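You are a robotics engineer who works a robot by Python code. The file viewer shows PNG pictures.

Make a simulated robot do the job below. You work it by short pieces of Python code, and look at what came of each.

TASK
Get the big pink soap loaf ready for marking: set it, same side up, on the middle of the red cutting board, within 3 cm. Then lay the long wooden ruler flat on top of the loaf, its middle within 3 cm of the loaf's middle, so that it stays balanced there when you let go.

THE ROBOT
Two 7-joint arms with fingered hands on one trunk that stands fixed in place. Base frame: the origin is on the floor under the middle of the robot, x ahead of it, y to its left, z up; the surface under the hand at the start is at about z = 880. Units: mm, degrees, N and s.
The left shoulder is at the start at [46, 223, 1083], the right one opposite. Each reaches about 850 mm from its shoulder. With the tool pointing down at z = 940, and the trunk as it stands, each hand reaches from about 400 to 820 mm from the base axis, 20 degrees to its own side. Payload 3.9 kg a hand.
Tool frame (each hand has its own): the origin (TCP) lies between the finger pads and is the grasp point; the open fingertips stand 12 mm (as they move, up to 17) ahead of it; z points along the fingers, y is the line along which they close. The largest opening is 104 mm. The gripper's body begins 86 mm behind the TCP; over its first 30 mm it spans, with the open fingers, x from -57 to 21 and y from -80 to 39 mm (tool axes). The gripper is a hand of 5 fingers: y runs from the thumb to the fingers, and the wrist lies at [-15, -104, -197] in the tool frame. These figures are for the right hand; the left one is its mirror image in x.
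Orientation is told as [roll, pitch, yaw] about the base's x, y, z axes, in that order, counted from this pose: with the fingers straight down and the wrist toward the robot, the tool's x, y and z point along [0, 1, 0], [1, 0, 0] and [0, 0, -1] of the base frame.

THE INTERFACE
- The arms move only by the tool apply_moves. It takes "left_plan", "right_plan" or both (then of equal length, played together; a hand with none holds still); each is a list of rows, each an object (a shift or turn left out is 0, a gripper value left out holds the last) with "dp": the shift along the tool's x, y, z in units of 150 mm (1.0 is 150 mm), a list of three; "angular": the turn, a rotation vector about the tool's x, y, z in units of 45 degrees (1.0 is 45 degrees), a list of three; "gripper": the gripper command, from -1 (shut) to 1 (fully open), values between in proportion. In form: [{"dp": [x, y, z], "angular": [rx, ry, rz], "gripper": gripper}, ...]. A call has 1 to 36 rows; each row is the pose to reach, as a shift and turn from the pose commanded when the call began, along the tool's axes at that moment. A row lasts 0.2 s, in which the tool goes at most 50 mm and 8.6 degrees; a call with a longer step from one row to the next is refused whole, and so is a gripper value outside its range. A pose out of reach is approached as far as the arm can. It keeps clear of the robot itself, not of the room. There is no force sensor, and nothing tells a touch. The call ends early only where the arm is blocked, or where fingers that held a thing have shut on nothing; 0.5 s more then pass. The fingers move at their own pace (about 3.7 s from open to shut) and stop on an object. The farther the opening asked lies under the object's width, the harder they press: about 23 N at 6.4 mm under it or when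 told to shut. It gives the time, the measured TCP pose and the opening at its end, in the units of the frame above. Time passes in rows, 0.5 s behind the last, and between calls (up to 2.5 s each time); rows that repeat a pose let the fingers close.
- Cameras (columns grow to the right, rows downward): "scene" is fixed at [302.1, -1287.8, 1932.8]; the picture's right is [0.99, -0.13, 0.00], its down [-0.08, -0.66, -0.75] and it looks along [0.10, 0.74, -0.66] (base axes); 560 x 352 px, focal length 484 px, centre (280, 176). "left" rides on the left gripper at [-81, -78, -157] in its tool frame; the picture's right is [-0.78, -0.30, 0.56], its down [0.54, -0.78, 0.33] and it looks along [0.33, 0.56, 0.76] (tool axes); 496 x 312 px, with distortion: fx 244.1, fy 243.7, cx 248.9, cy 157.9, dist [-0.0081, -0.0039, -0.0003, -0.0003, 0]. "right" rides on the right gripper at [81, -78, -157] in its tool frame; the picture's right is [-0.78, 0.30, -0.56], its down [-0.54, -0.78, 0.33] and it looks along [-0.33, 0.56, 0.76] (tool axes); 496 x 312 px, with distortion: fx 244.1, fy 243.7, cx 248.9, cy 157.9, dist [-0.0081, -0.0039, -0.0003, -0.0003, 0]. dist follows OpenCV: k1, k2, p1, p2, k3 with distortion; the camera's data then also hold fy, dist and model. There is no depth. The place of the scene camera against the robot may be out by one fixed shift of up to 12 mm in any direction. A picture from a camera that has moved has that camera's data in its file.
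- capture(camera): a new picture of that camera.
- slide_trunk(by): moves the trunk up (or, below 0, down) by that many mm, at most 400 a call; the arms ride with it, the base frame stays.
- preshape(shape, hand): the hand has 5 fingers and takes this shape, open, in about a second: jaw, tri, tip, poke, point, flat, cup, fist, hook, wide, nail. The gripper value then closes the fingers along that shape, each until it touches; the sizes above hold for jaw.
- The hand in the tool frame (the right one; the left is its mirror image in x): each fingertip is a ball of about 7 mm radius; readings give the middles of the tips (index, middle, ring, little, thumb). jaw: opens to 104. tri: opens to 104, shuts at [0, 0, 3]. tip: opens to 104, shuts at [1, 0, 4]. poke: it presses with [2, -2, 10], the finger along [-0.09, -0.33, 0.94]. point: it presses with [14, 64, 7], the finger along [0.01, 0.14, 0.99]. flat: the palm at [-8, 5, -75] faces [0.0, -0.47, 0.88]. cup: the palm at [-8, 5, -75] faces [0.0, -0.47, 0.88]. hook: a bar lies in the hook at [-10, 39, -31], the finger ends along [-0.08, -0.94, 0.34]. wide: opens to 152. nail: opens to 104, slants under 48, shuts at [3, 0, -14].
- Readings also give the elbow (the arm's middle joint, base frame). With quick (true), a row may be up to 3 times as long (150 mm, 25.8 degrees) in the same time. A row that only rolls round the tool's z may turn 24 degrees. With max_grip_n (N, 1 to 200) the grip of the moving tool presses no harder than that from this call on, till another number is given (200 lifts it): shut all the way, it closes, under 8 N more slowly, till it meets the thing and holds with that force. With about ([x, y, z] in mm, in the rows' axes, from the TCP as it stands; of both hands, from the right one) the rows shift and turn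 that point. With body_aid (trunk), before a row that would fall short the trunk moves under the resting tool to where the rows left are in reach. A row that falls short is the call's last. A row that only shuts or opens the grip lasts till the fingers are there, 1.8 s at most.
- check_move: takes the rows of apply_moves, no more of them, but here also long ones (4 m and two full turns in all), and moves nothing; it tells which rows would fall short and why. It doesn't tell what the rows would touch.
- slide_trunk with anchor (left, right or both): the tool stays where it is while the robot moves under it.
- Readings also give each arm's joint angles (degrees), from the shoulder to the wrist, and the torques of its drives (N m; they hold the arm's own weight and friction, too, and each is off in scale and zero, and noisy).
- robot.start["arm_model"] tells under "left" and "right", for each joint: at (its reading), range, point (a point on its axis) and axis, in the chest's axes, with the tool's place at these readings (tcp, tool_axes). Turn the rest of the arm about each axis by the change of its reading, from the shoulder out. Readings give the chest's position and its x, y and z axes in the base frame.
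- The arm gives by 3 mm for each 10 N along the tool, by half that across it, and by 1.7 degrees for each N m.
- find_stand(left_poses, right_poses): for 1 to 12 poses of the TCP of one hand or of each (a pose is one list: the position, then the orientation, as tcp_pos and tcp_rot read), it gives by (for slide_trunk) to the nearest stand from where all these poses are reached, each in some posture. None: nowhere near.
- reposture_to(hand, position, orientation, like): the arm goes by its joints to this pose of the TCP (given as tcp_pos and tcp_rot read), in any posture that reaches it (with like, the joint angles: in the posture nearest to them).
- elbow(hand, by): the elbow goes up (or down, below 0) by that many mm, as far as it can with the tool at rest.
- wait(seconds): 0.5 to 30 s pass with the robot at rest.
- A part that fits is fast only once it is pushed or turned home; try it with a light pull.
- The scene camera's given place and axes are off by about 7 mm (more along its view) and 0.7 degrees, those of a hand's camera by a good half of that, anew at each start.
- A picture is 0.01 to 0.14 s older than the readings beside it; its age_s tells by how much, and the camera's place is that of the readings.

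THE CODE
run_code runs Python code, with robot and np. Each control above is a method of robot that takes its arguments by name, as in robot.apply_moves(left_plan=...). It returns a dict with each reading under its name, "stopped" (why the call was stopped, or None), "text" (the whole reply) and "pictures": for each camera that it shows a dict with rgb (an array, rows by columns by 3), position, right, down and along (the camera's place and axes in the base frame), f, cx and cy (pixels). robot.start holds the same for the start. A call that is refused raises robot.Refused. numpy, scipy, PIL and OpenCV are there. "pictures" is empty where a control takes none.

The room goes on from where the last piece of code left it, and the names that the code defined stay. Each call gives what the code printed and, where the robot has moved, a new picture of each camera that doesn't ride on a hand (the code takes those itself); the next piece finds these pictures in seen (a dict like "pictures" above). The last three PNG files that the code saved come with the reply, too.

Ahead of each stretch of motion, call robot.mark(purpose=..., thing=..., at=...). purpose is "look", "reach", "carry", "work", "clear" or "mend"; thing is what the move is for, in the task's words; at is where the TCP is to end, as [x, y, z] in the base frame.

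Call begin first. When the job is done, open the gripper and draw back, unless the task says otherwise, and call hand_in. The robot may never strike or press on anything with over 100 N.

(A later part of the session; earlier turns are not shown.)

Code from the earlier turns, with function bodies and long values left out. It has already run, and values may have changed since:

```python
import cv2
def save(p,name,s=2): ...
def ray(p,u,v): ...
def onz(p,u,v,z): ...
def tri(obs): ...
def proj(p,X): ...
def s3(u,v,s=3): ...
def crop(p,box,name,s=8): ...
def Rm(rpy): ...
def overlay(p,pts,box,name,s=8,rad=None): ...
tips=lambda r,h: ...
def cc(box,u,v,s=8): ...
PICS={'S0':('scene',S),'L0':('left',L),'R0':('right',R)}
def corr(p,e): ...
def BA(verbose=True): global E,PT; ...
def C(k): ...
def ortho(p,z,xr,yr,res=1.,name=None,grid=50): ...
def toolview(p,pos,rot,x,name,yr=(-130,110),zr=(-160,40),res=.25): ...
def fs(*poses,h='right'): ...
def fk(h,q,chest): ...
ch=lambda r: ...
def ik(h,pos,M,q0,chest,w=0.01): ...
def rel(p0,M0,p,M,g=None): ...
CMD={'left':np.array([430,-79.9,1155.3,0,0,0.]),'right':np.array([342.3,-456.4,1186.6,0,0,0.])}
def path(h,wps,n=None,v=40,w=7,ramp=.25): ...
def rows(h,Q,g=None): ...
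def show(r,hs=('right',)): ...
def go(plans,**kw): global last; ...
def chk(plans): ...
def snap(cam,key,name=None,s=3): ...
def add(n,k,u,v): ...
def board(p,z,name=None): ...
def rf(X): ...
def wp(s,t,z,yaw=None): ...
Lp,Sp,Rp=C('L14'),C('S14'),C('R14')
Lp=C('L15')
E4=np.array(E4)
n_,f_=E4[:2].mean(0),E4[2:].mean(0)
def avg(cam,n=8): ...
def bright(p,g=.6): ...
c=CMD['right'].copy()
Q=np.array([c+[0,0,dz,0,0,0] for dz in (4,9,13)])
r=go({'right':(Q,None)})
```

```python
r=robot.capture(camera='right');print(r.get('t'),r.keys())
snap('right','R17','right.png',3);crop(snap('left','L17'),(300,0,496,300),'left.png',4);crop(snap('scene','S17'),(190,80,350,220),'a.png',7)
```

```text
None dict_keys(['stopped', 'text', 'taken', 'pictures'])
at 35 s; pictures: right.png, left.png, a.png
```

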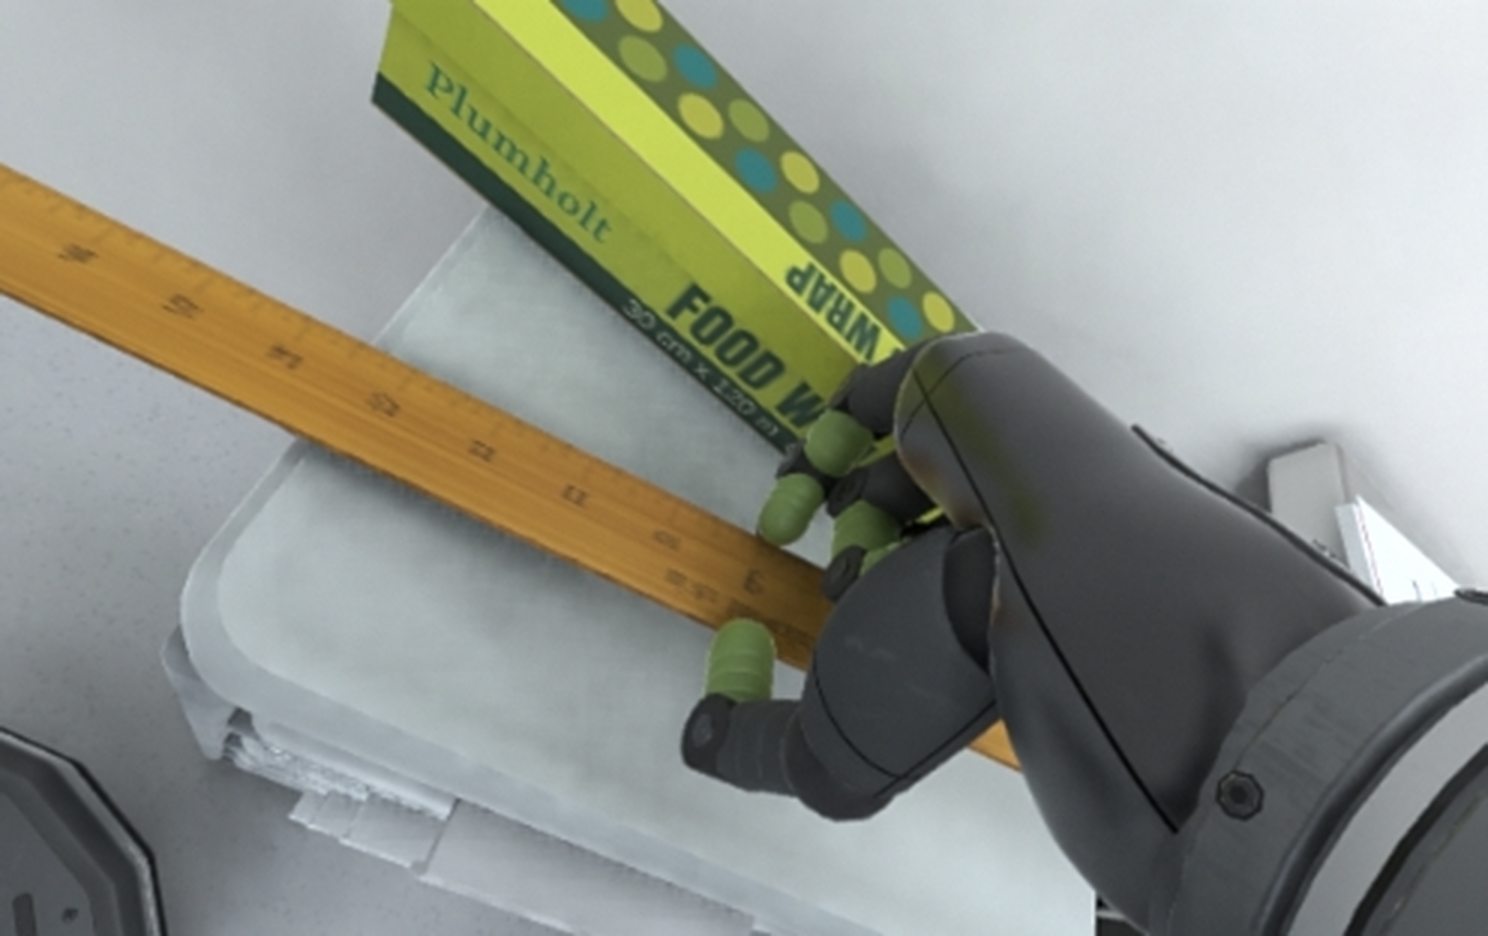

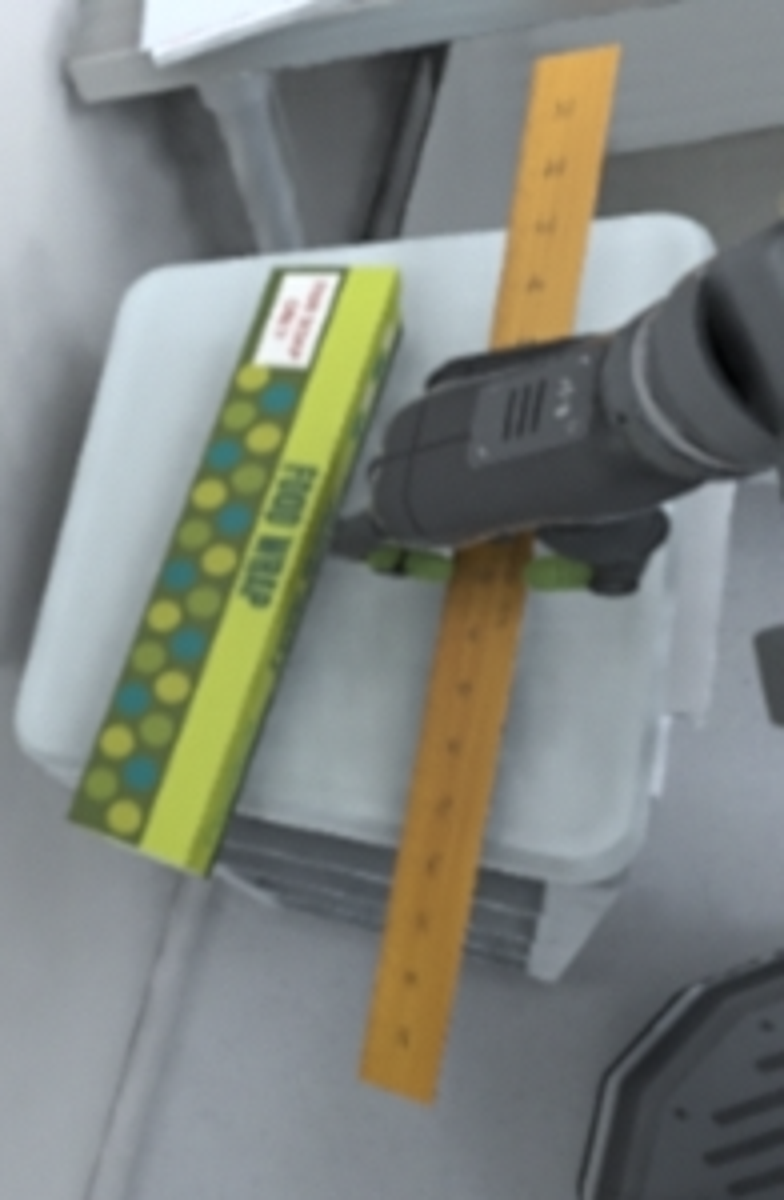

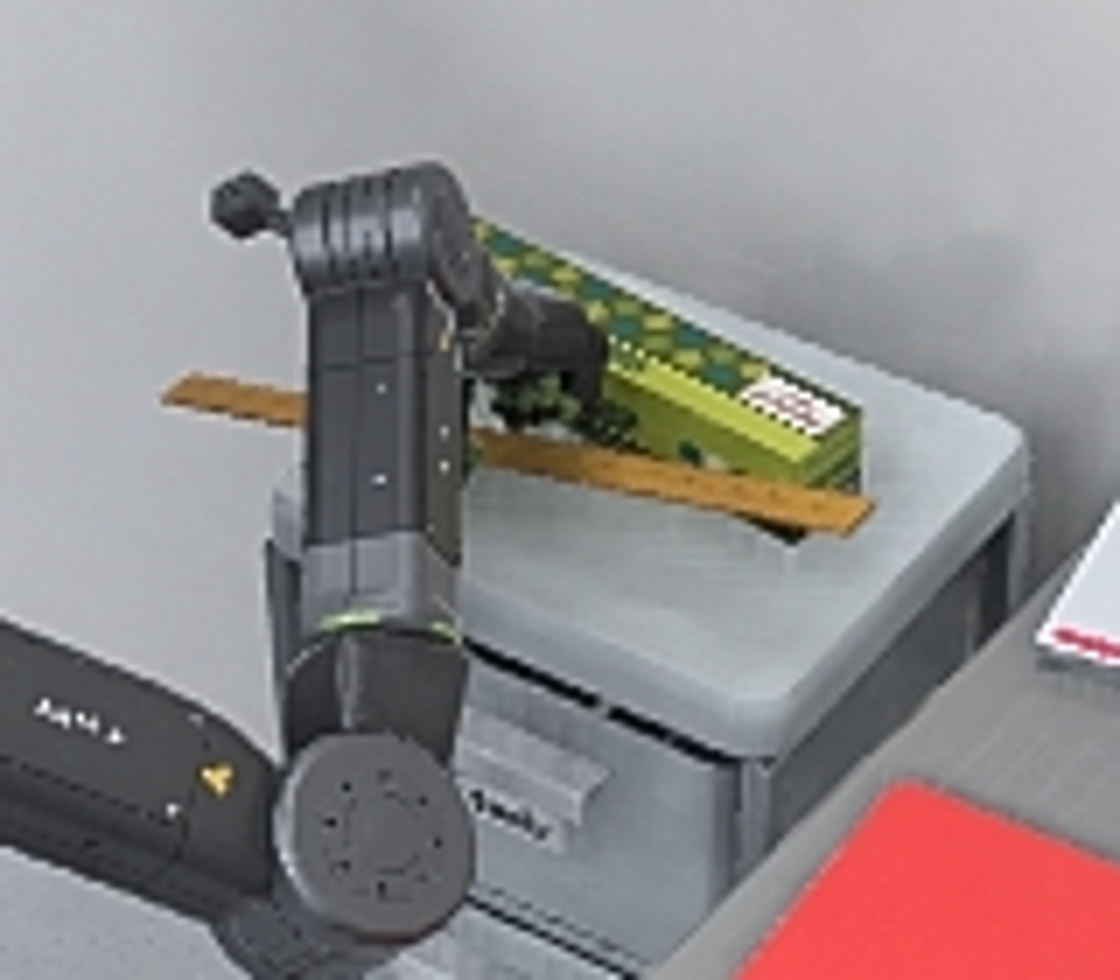

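```python
def rmask(p):
    h=cv2.cvtColor(p['rgb'],cv2.COLOR_RGB2HSV)
    return (h[...,0]>=12)&(h[...,0]<=22)&(h[...,1]>140)&(h[...,2]>70)
def tilt(p,r):
    # centre line of the ruler in the tool plane y=-1
    p=corr(p,E['right']);m=rmask(p);pos=np.array(r['right_tcp_pos']);M=Rm(r['right_tcp_rot']);X=[]
    for u in range(10,225,8):
        v=np.nonzero(m[:,u])[0]
        if len(v)<15: continue
        o,d=ray(p,u,v.mean());o=M.T@(o-pos);d=M.T@d;X.append(o+d*(-1-o[1])/d[1])
    X=np.array(X);k=np.polyfit(X[:,0],X[:,2],1)
    return round(float(np.degrees(np.arctan(k[0]))),1),round(float(k[1]),1),[round(float(np.nonzero(m[:,u])[0].mean()),1) for u in (20,200)]
print(tilt(PICS['R17'][1],last))
r=robot.wait(seconds=1);show(r)
print(tilt(snap('right','R18','right.png',3),r));crop(snap('scene','S18'),(190,80,350,220),'a.png',7)
```

```text
(12.9, -7.8, [85.5, 172.5])
t 35.7 stopped None chest [7.7, 1.2, 1088.9]
  right tcp_pos [432.1, 99.5, 841.5]
  right tcp_rot [0.0, 0.3, 47.7]
  right opening 23.7
  right shape nail
  right fingertips [[2.9, 18.6, -13.0], [-9.4, -2.4, -57.1], [-25.2, -4.8, -64.2], [-37.5, -5.5, -70.0], [2.9, -20.9, -14.9]]
  right joint angles [63.9, 9.5, -63.0, 107.6, 41.2, -85.6, 31.5]
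  right joint torques [17.85, -1.07, 6.94, 4.43, -0.21, 0.6, -0.02]
  right elbow [324.3, -262.1, 909.2]
(12.8, -7.9, [85.5, 172.5])
at 36 s; pictures: scene, right.png, a.png
```

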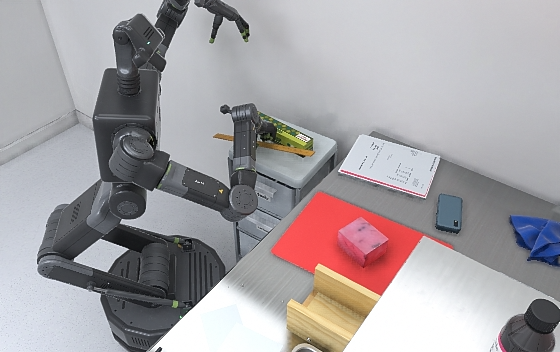

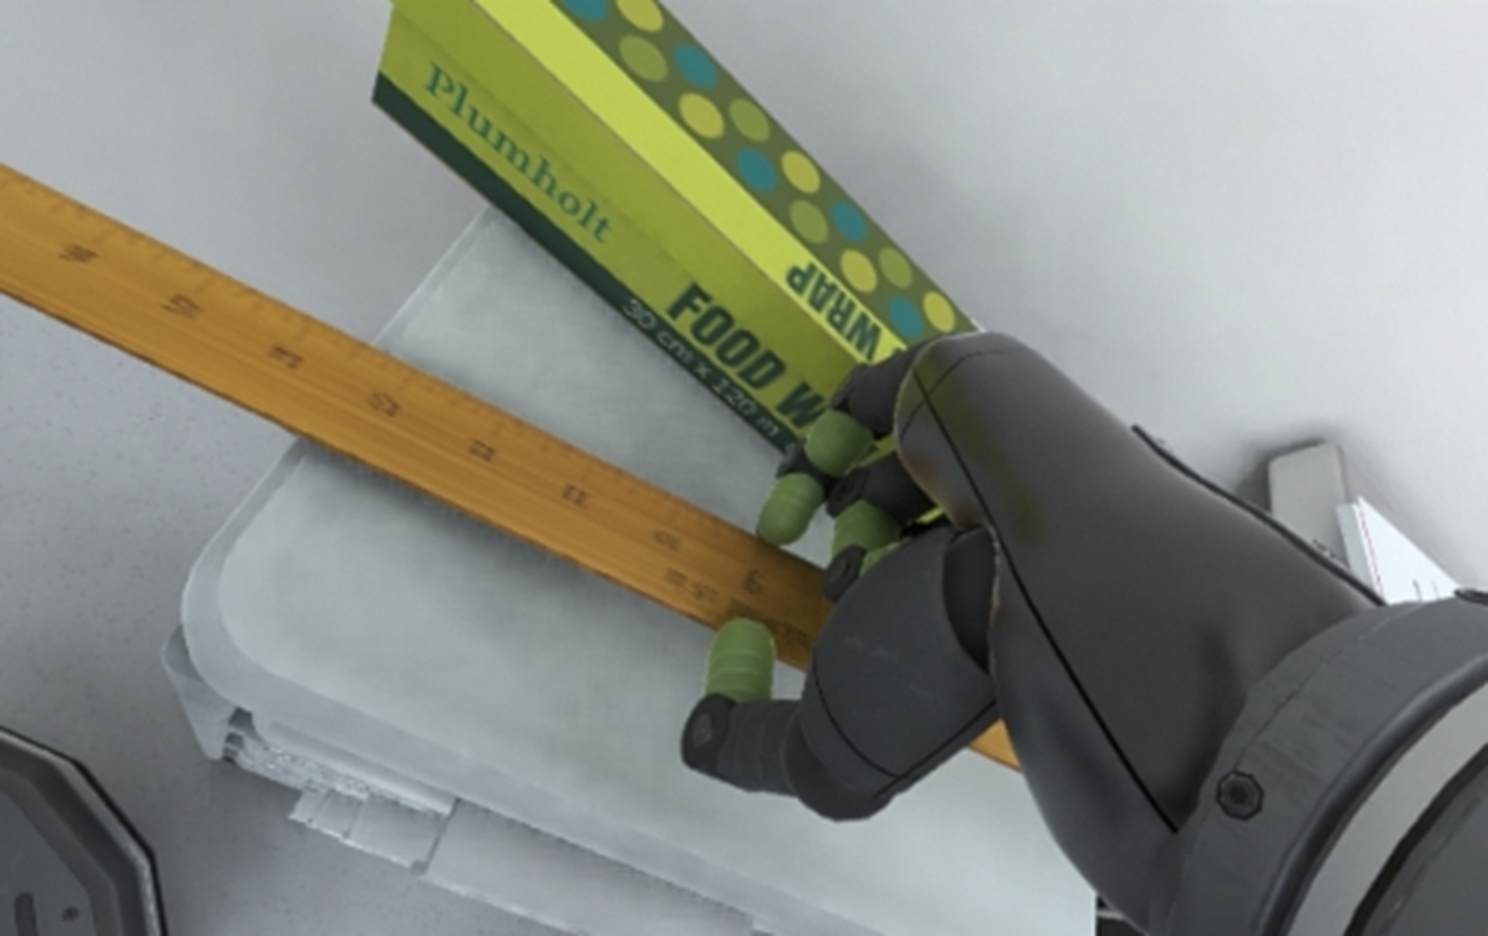

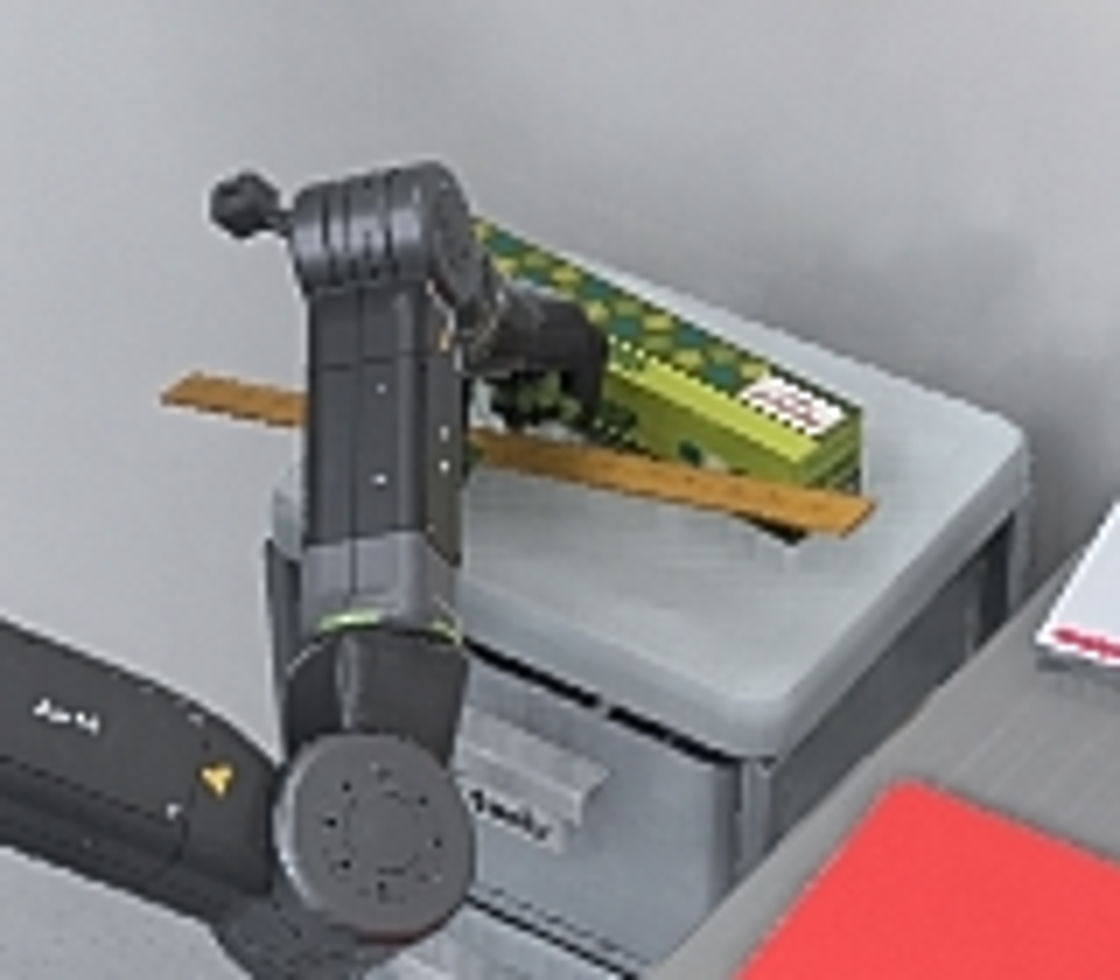

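```python
NC=(PT['nA']+PT['nC'])/2;print(NC)
RO=np.array([1,-1,-7.])   # ruler's middle in the tool frame
ROT=[10,0,23]
D=NC+[0,0,3]-Rm(ROT)@RO;print(D)
c=CMD['right'].copy()
Q1=path('right',[[c[0],c[1],865,3,0,47.7],[c[0]+4,c[1]-8,915,10,0,47]],n=7)
test=np.vstack([Q1,[[500,-80,975,10,0,40],[600,-330,985,10,0,28],[D[0],D[1],D[2]+25,*ROT],[*D,*ROT]]])
if chk({'right':(test,None)}):
    robot.mark(purpose='carry',thing='long wooden ruler',at=D.round().tolist())
    r=go({'right':(Q1,None)})
    print(tilt(snap('right','R19','right.png',2),r));crop(snap('scene','S19'),(190,50,350,190),'a.png',7)
```

```text
[ 652.66145634 -452.71299945  938.7512538 ]
[ 653.491808   -452.10988071  934.68395135]
every row is in reach
right fingertips at the last pose, as now bent (base frame): [[669.0, -442.0, 948.0], [657.0, -469.0, 990.0], [661.0, -485.0, 994.0], [665.0, -497.0, 997.0], [632.0, -458.0, 950.0]]
t 37.4 stopped None chest [7.8, 1.0, 1088.9]
  right tcp_pos [437.5, 91.7, 915.1]
  right tcp_rot [9.6, 0.0, 47.1]
  right opening 23.7
  right shape nail
  right fingertips [[2.9, 18.6, -13.0], [-9.4, -2.4, -57.1], [-25.2, -4.8, -64.2], [-37.5, -5.5, -70.0], [2.9, -20.9, -14.9]]
  right joint angles [68.3, 9.3, -52.2, 106.4, 54.3, -89.7, 31.7]
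  right joint torques [18.9, -0.28, 6.6, 3.85, -0.03, 0.64, -0.05]
  right elbow [339.6, -259.6, 937.6]
(13.7, -5.6, [86.5, 173.0])
at 37 s; pictures: scene, right.png, a.png
```

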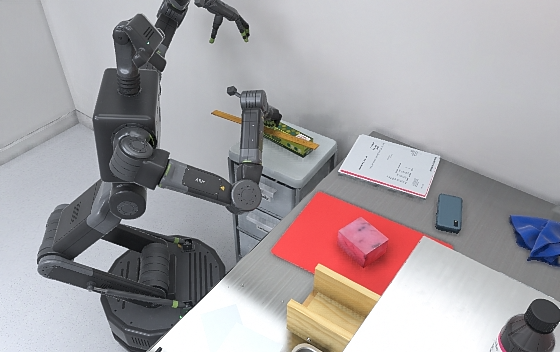

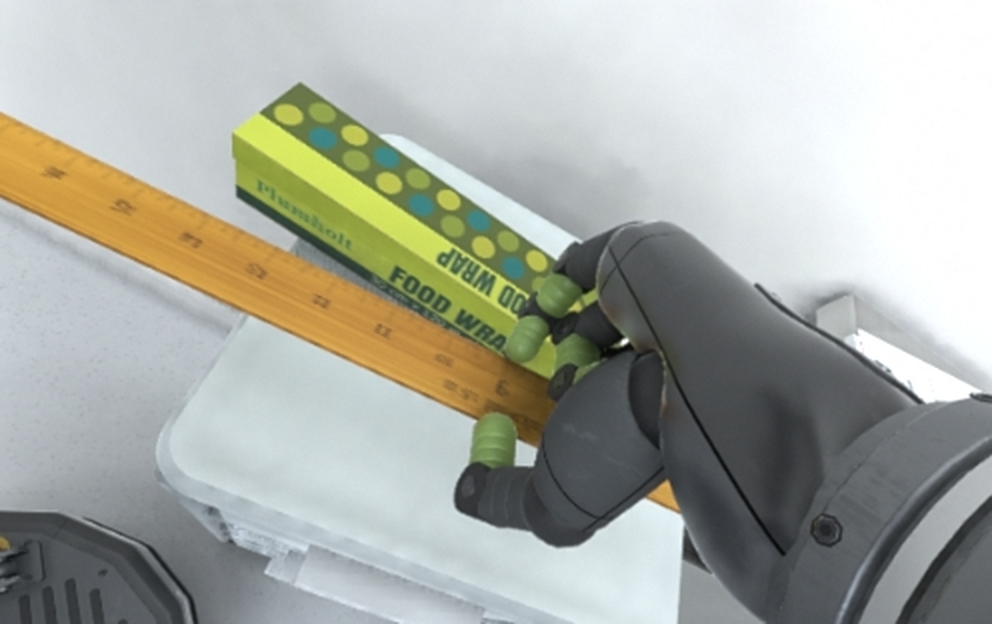

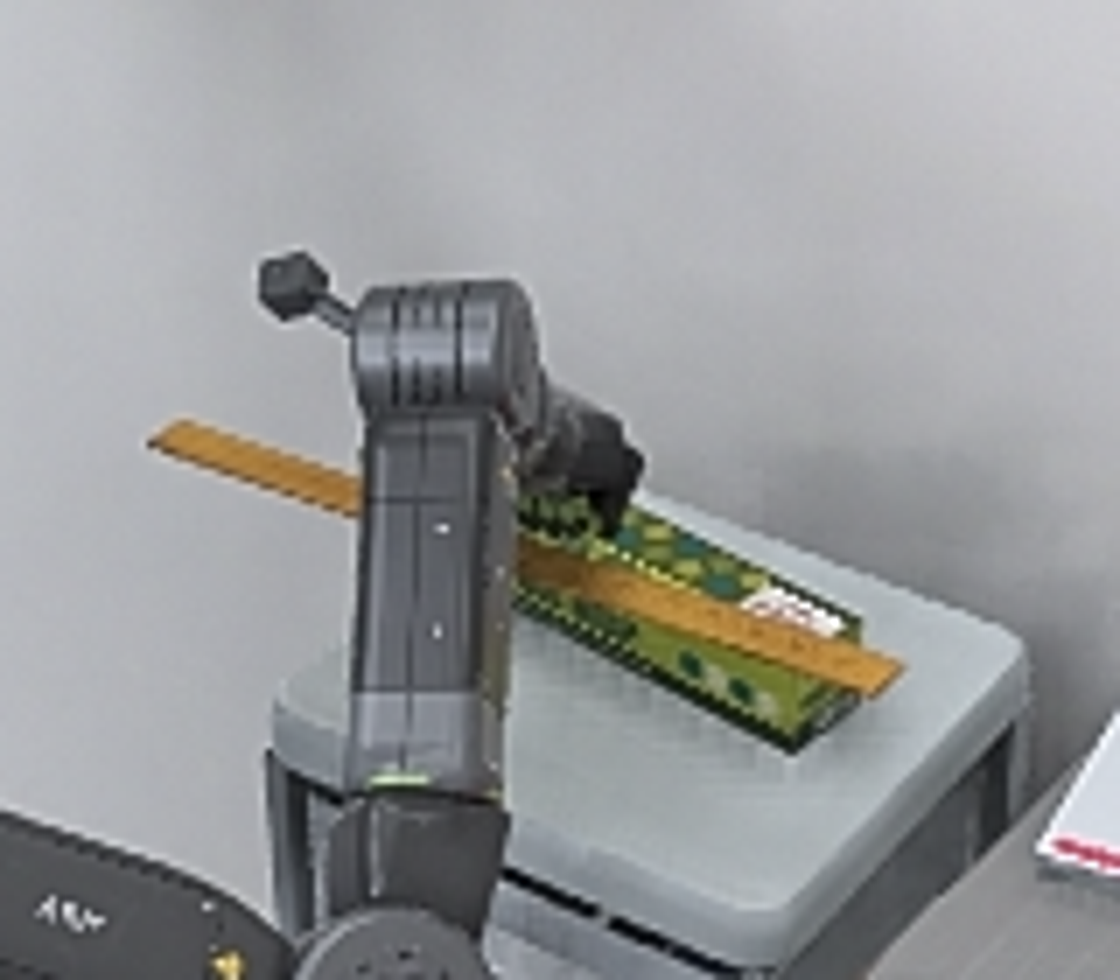

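```python
Q=path('right',[[460,30,955,10,0,44.5],[510,-95,980,10,0,39],[615,-355,980,10,0,27],[D[0]+1,D[1]-2,D[2]+20,*ROT]],v=32,ramp=.3)
print(len(Q))
if chk({'right':(Q,None)}):
    r=go({'right':(Q,None)})
    snap('right','R20','right.png',3);crop(snap('scene','S20'),(260,140,460,320),'a.png',6)
```

```text
27
every row is in reach
right fingertips at the last pose, as now bent (base frame): [[670.0, -444.0, 968.0], [658.0, -470.0, 1010.0], [662.0, -487.0, 1014.0], [666.0, -499.0, 1017.0], [633.0, -460.0, 970.0]]
t 43.8 stopped None chest [7.6, -0.4, 1088.0]
  right tcp_pos [651.3, -453.7, 956.0]
  right tcp_rot [10.0, -0.1, 23.2]
  right opening 23.7
  right shape nail
  right fingertips [[2.9, 18.6, -13.0], [-9.4, -2.4, -57.1], [-25.2, -4.8, -64.2], [-37.5, -5.5, -70.0], [2.9, -20.9, -14.9]]
  right joint angles [89.9, 39.5, -32.5, 30.5, 70.7, -86.1, -36.5]
  right joint torques [21.89, 2.74, 3.63, 6.62, 0.64, 0.34, 0.01]
  right elbow [304.3, -425.5, 1067.2]
at 44 s; pictures: scene, right.png, a.png
```

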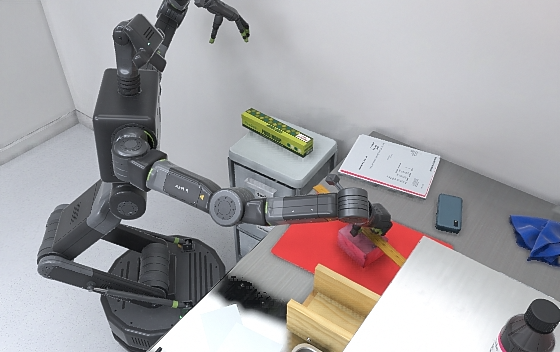

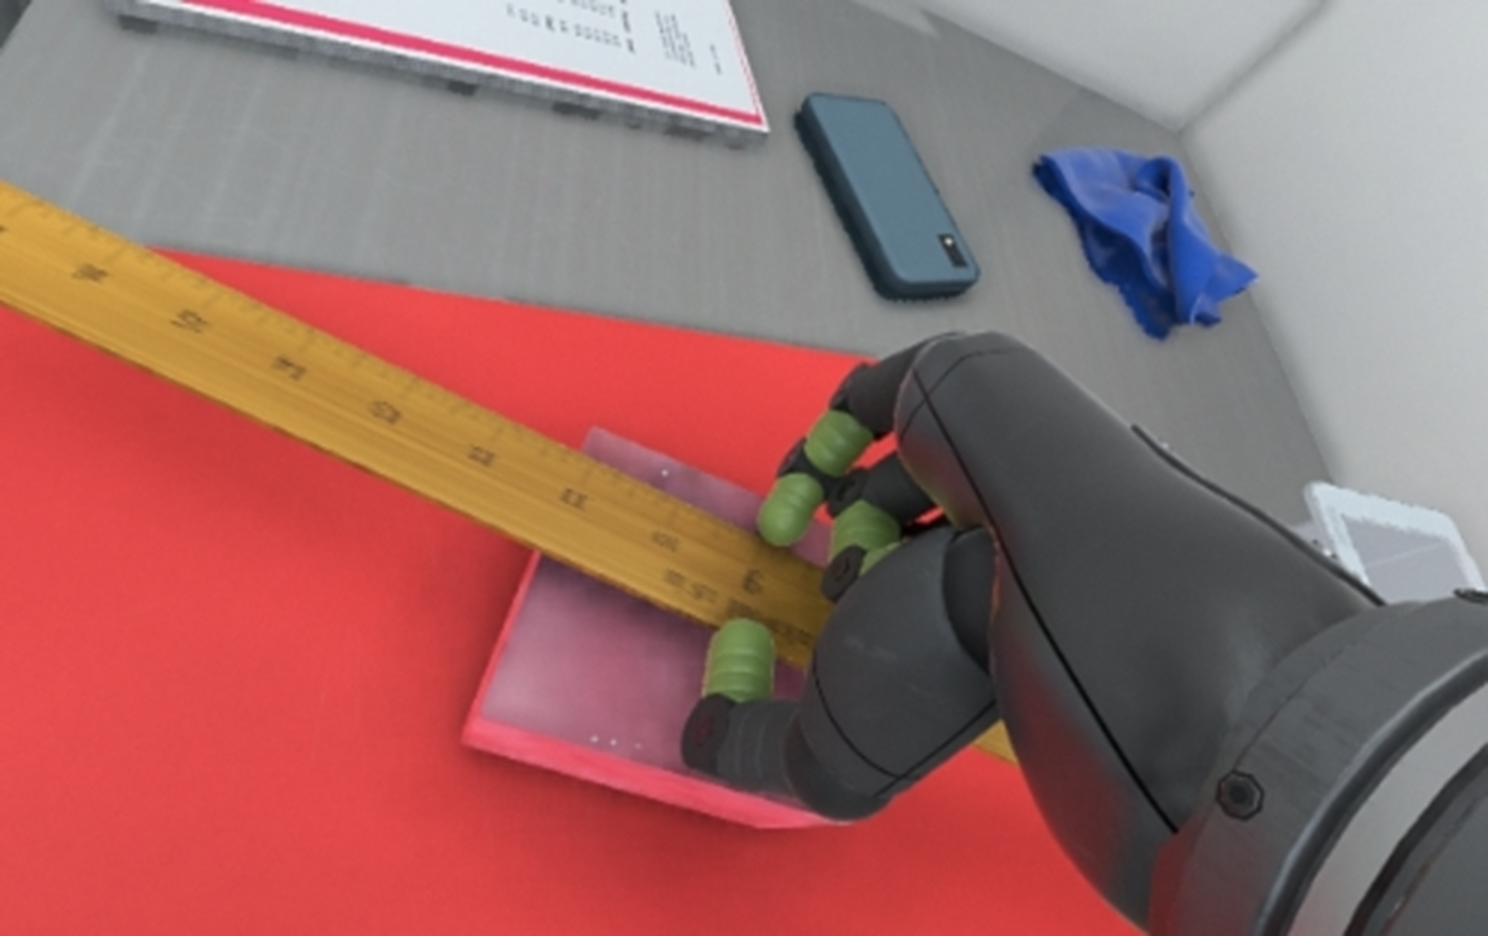

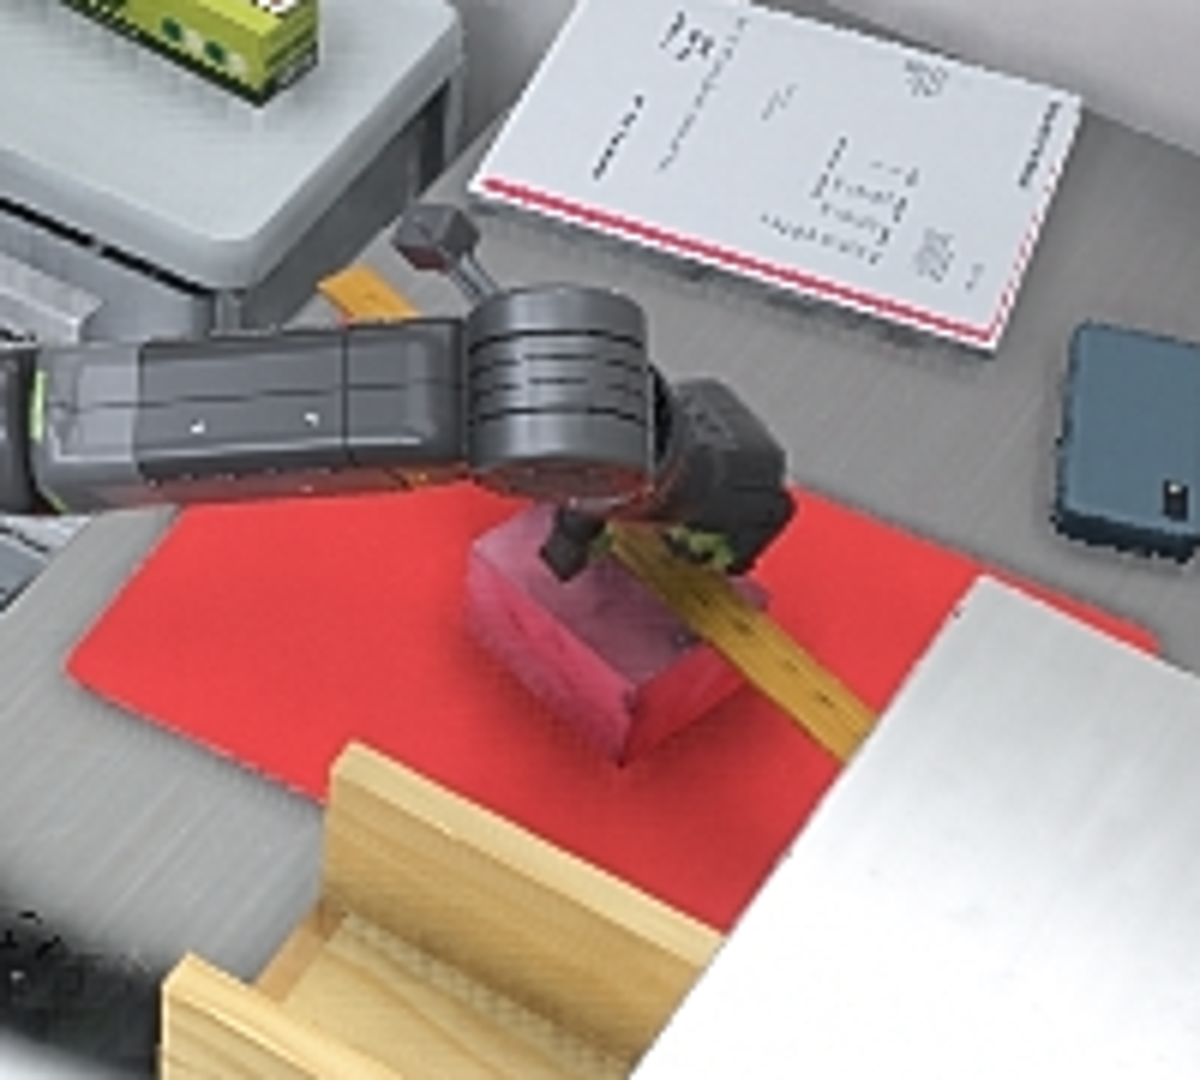

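```python
p=C('R20');print(onz(p,*s3(594,426),939.5),onz(p,*s3(478,716),939.5),PT['nA'],PT['nD'],onz(p,*s3(752,581),962.5))
c=CMD['right'].copy();c[0]+=2;c[1]+=1;c[2]=933.5
r=go({'right':(np.array([CMD['right']+(c-CMD['right'])*f for f in (.2,.5,.75,.9,1)]),None)})
snap('right','R21','right.png',3);crop(snap('scene','S21'),(260,140,460,320),'a.png',6)
```

```text
[ 662.6833063  -387.28484077  939.5       ] [ 587.06646799 -429.83205715  939.5       ] [ 663.7109254  -385.24822182  938.68258472] [ 587.53348171 -427.87061982  938.6486015 ] [ 653.51865592 -451.15847477  962.5       ]
t 45.2 stopped None chest [7.2, -0.1, 1088.1]
  right tcp_pos [653.2, -451.8, 934.6]
  right tcp_rot [10.0, -0.2, 23.2]
  right opening 24.2
  right shape nail
  right fingertips [[2.7, 18.5, -13.5], [-9.4, -2.4, -57.1], [-25.2, -4.8, -64.2], [-37.5, -5.5, -70.0], [2.9, -20.9, -14.9]]
  right joint angles [87.3, 39.4, -31.8, 30.8, 71.1, -84.2, -37.3]
  right joint torques [20.92, 2.38, 2.56, 5.28, 0.29, 0.32, -0.09]
  right elbow [303.9, -421.0, 1058.7]
at 45 s; pictures: scene, right.png, a.png
```

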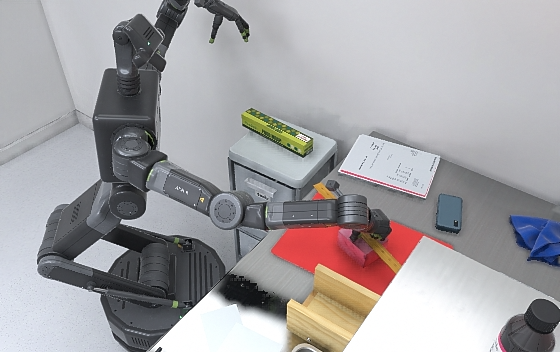

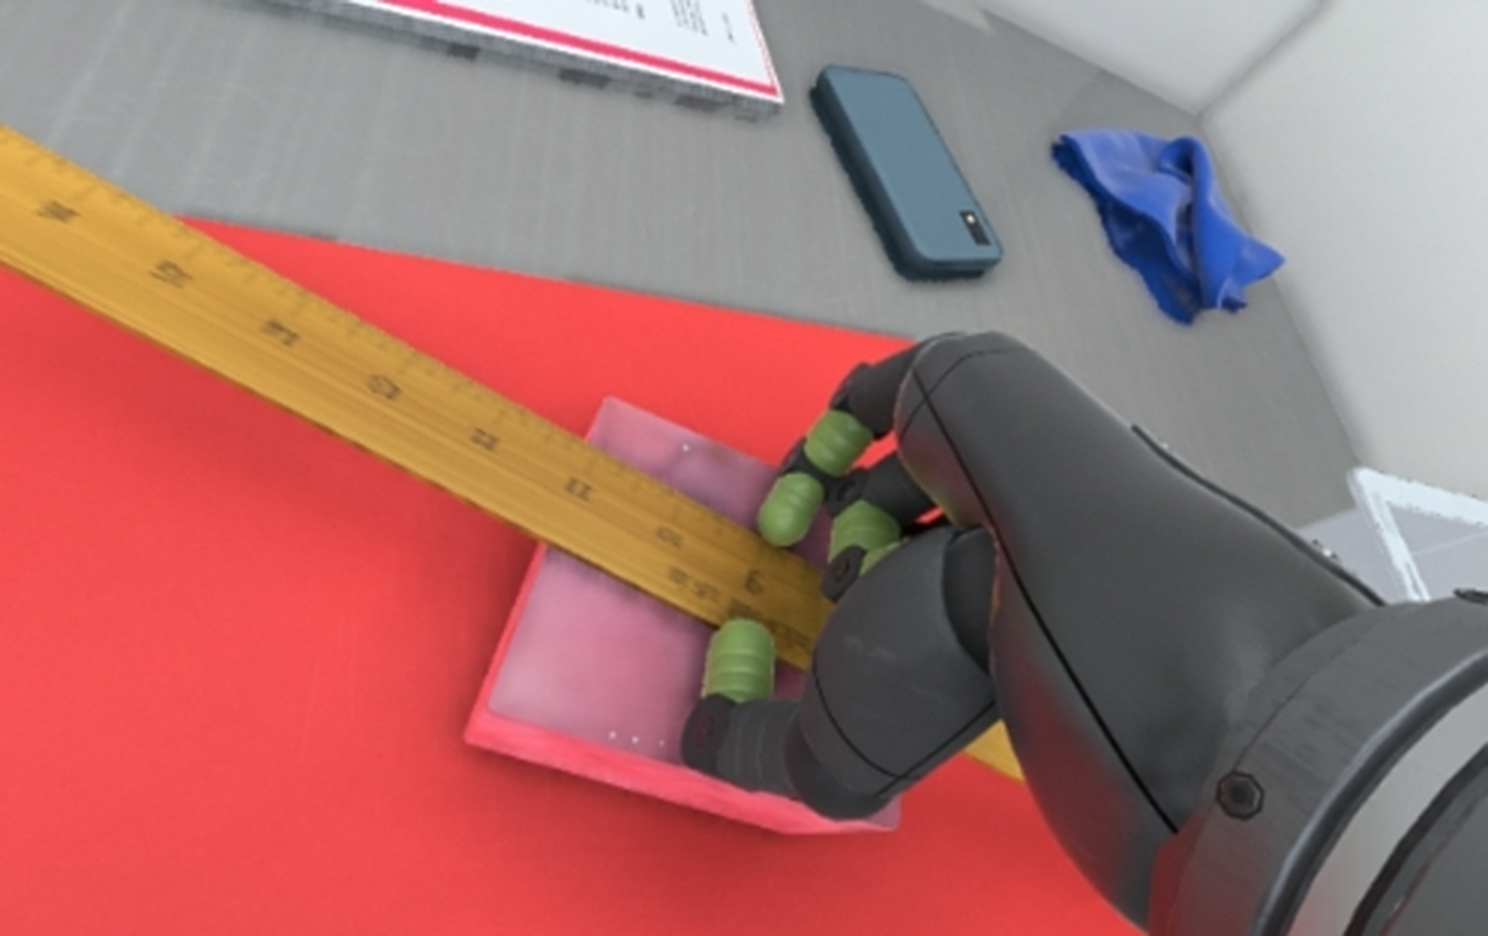

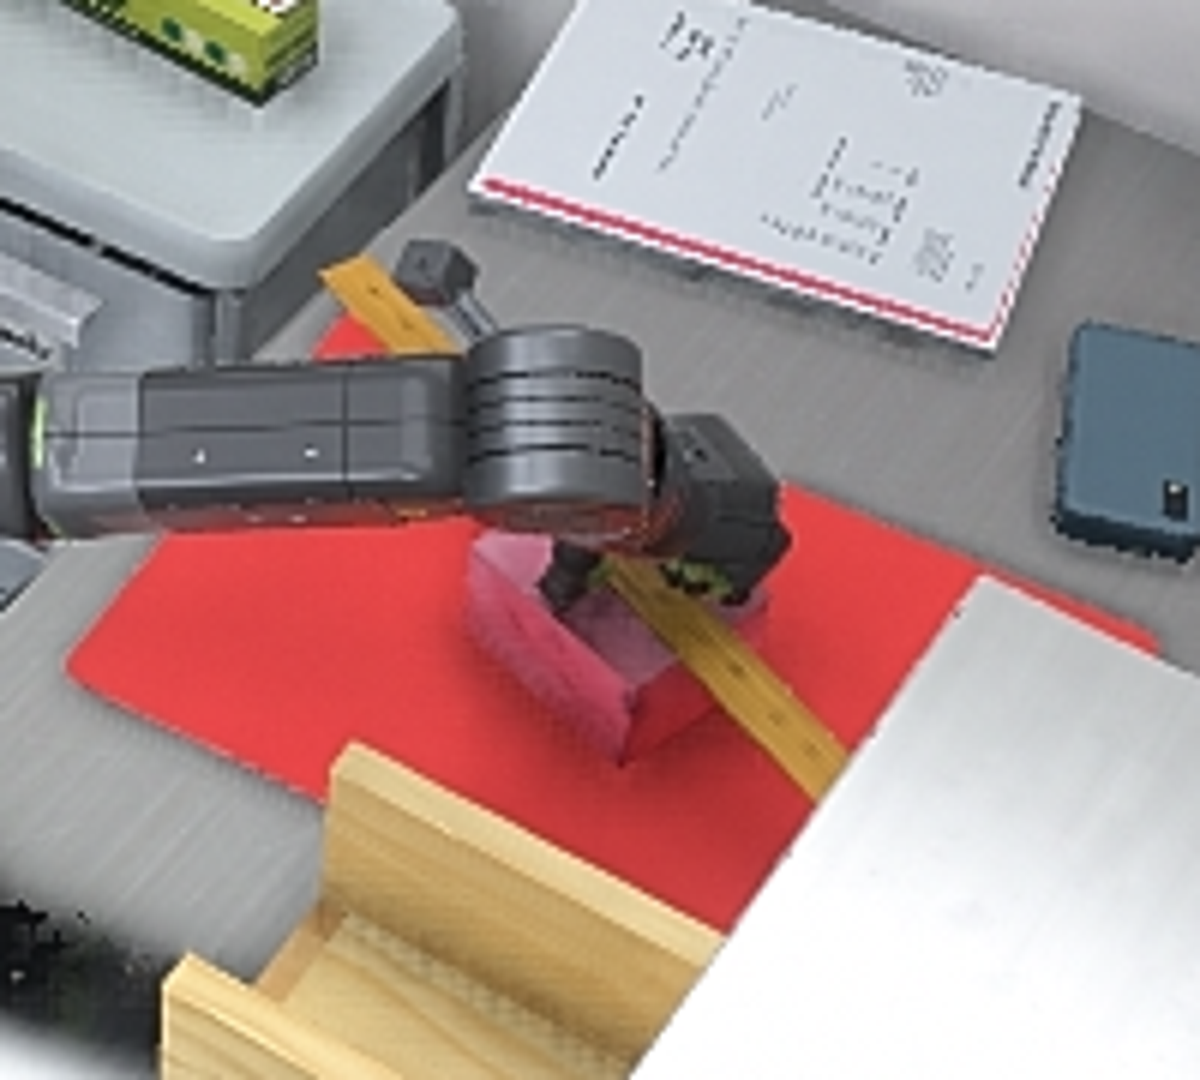

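```python
robot.mark(purpose='clear',thing='long wooden ruler',at=[540,-470,1090])
c=CMD['right'].copy()
Q=path('right',[[c[0],c[1],965,10,0,23],[630,-455,1020,6,0,20],[540,-470,1090,0,0,10]],n=9)
if chk({'right':(Q,None)}):
    r=go({'right':(np.array([c]),42/52-1)})
    if r['right_opening']>37:
        r=go({'right':(Q,None)})
snap('right','R22','right.png',3);snap('scene','S22','scene.png',3);crop(PICS['S22'][1],(260,140,460,320),'a.png',6)
```

```text
every row is in reach
right fingertips at the last pose, as now bent (base frame): [[556.0, -462.0, 1104.0], [538.0, -478.0, 1147.0], [538.0, -494.0, 1154.0], [539.0, -506.0, 1159.0], [517.0, -469.0, 1105.0]]
t 46.7 stopped None chest [7.3, 0.0, 1088.0]
  right tcp_pos [653.2, -451.7, 934.4]
  right tcp_rot [10.0, 0.0, 23.2]
  right opening 44.1
  right shape nail
  right fingertips [[2.1, 28.0, -13.4], [-9.1, -4.0, -47.5], [-24.7, -7.3, -56.4], [-37.0, -7.5, -64.1], [0.5, -31.8, -15.7]]
  right joint angles [87.4, 39.3, -31.9, 30.6, 70.9, -84.3, -37.3]
  right joint torques [20.54, 2.8, 2.69, 5.51, 0.34, 0.3, -0.07]
  right elbow [303.9, -421.0, 1058.7]
t 49.0 stopped None chest [7.2, -1.7, 1087.1]
  right tcp_pos [538.9, -469.3, 1088.0]
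  right tcp_rot [-0.2, 0.0, 10.1]
  right opening 41.6
  right shape nail
  right fingertips [[2.1, 28.0, -13.4], [-9.1, -3.7, -47.7], [-25.3, -7.2, -55.8], [-37.1, -8.8, -62.2], [0.4, -29.0, -15.9]]
  right joint angles [87.1, 58.3, -29.3, 76.1, 69.2, -100.8, -4.5]
  right joint torques [17.0, 2.73, 5.14, 2.72, 0.13, 0.6, -0.04]
  right elbow [230.4, -499.2, 1068.3]
at 49 s; pictures: scene, right.png, scene.png, a.png
```

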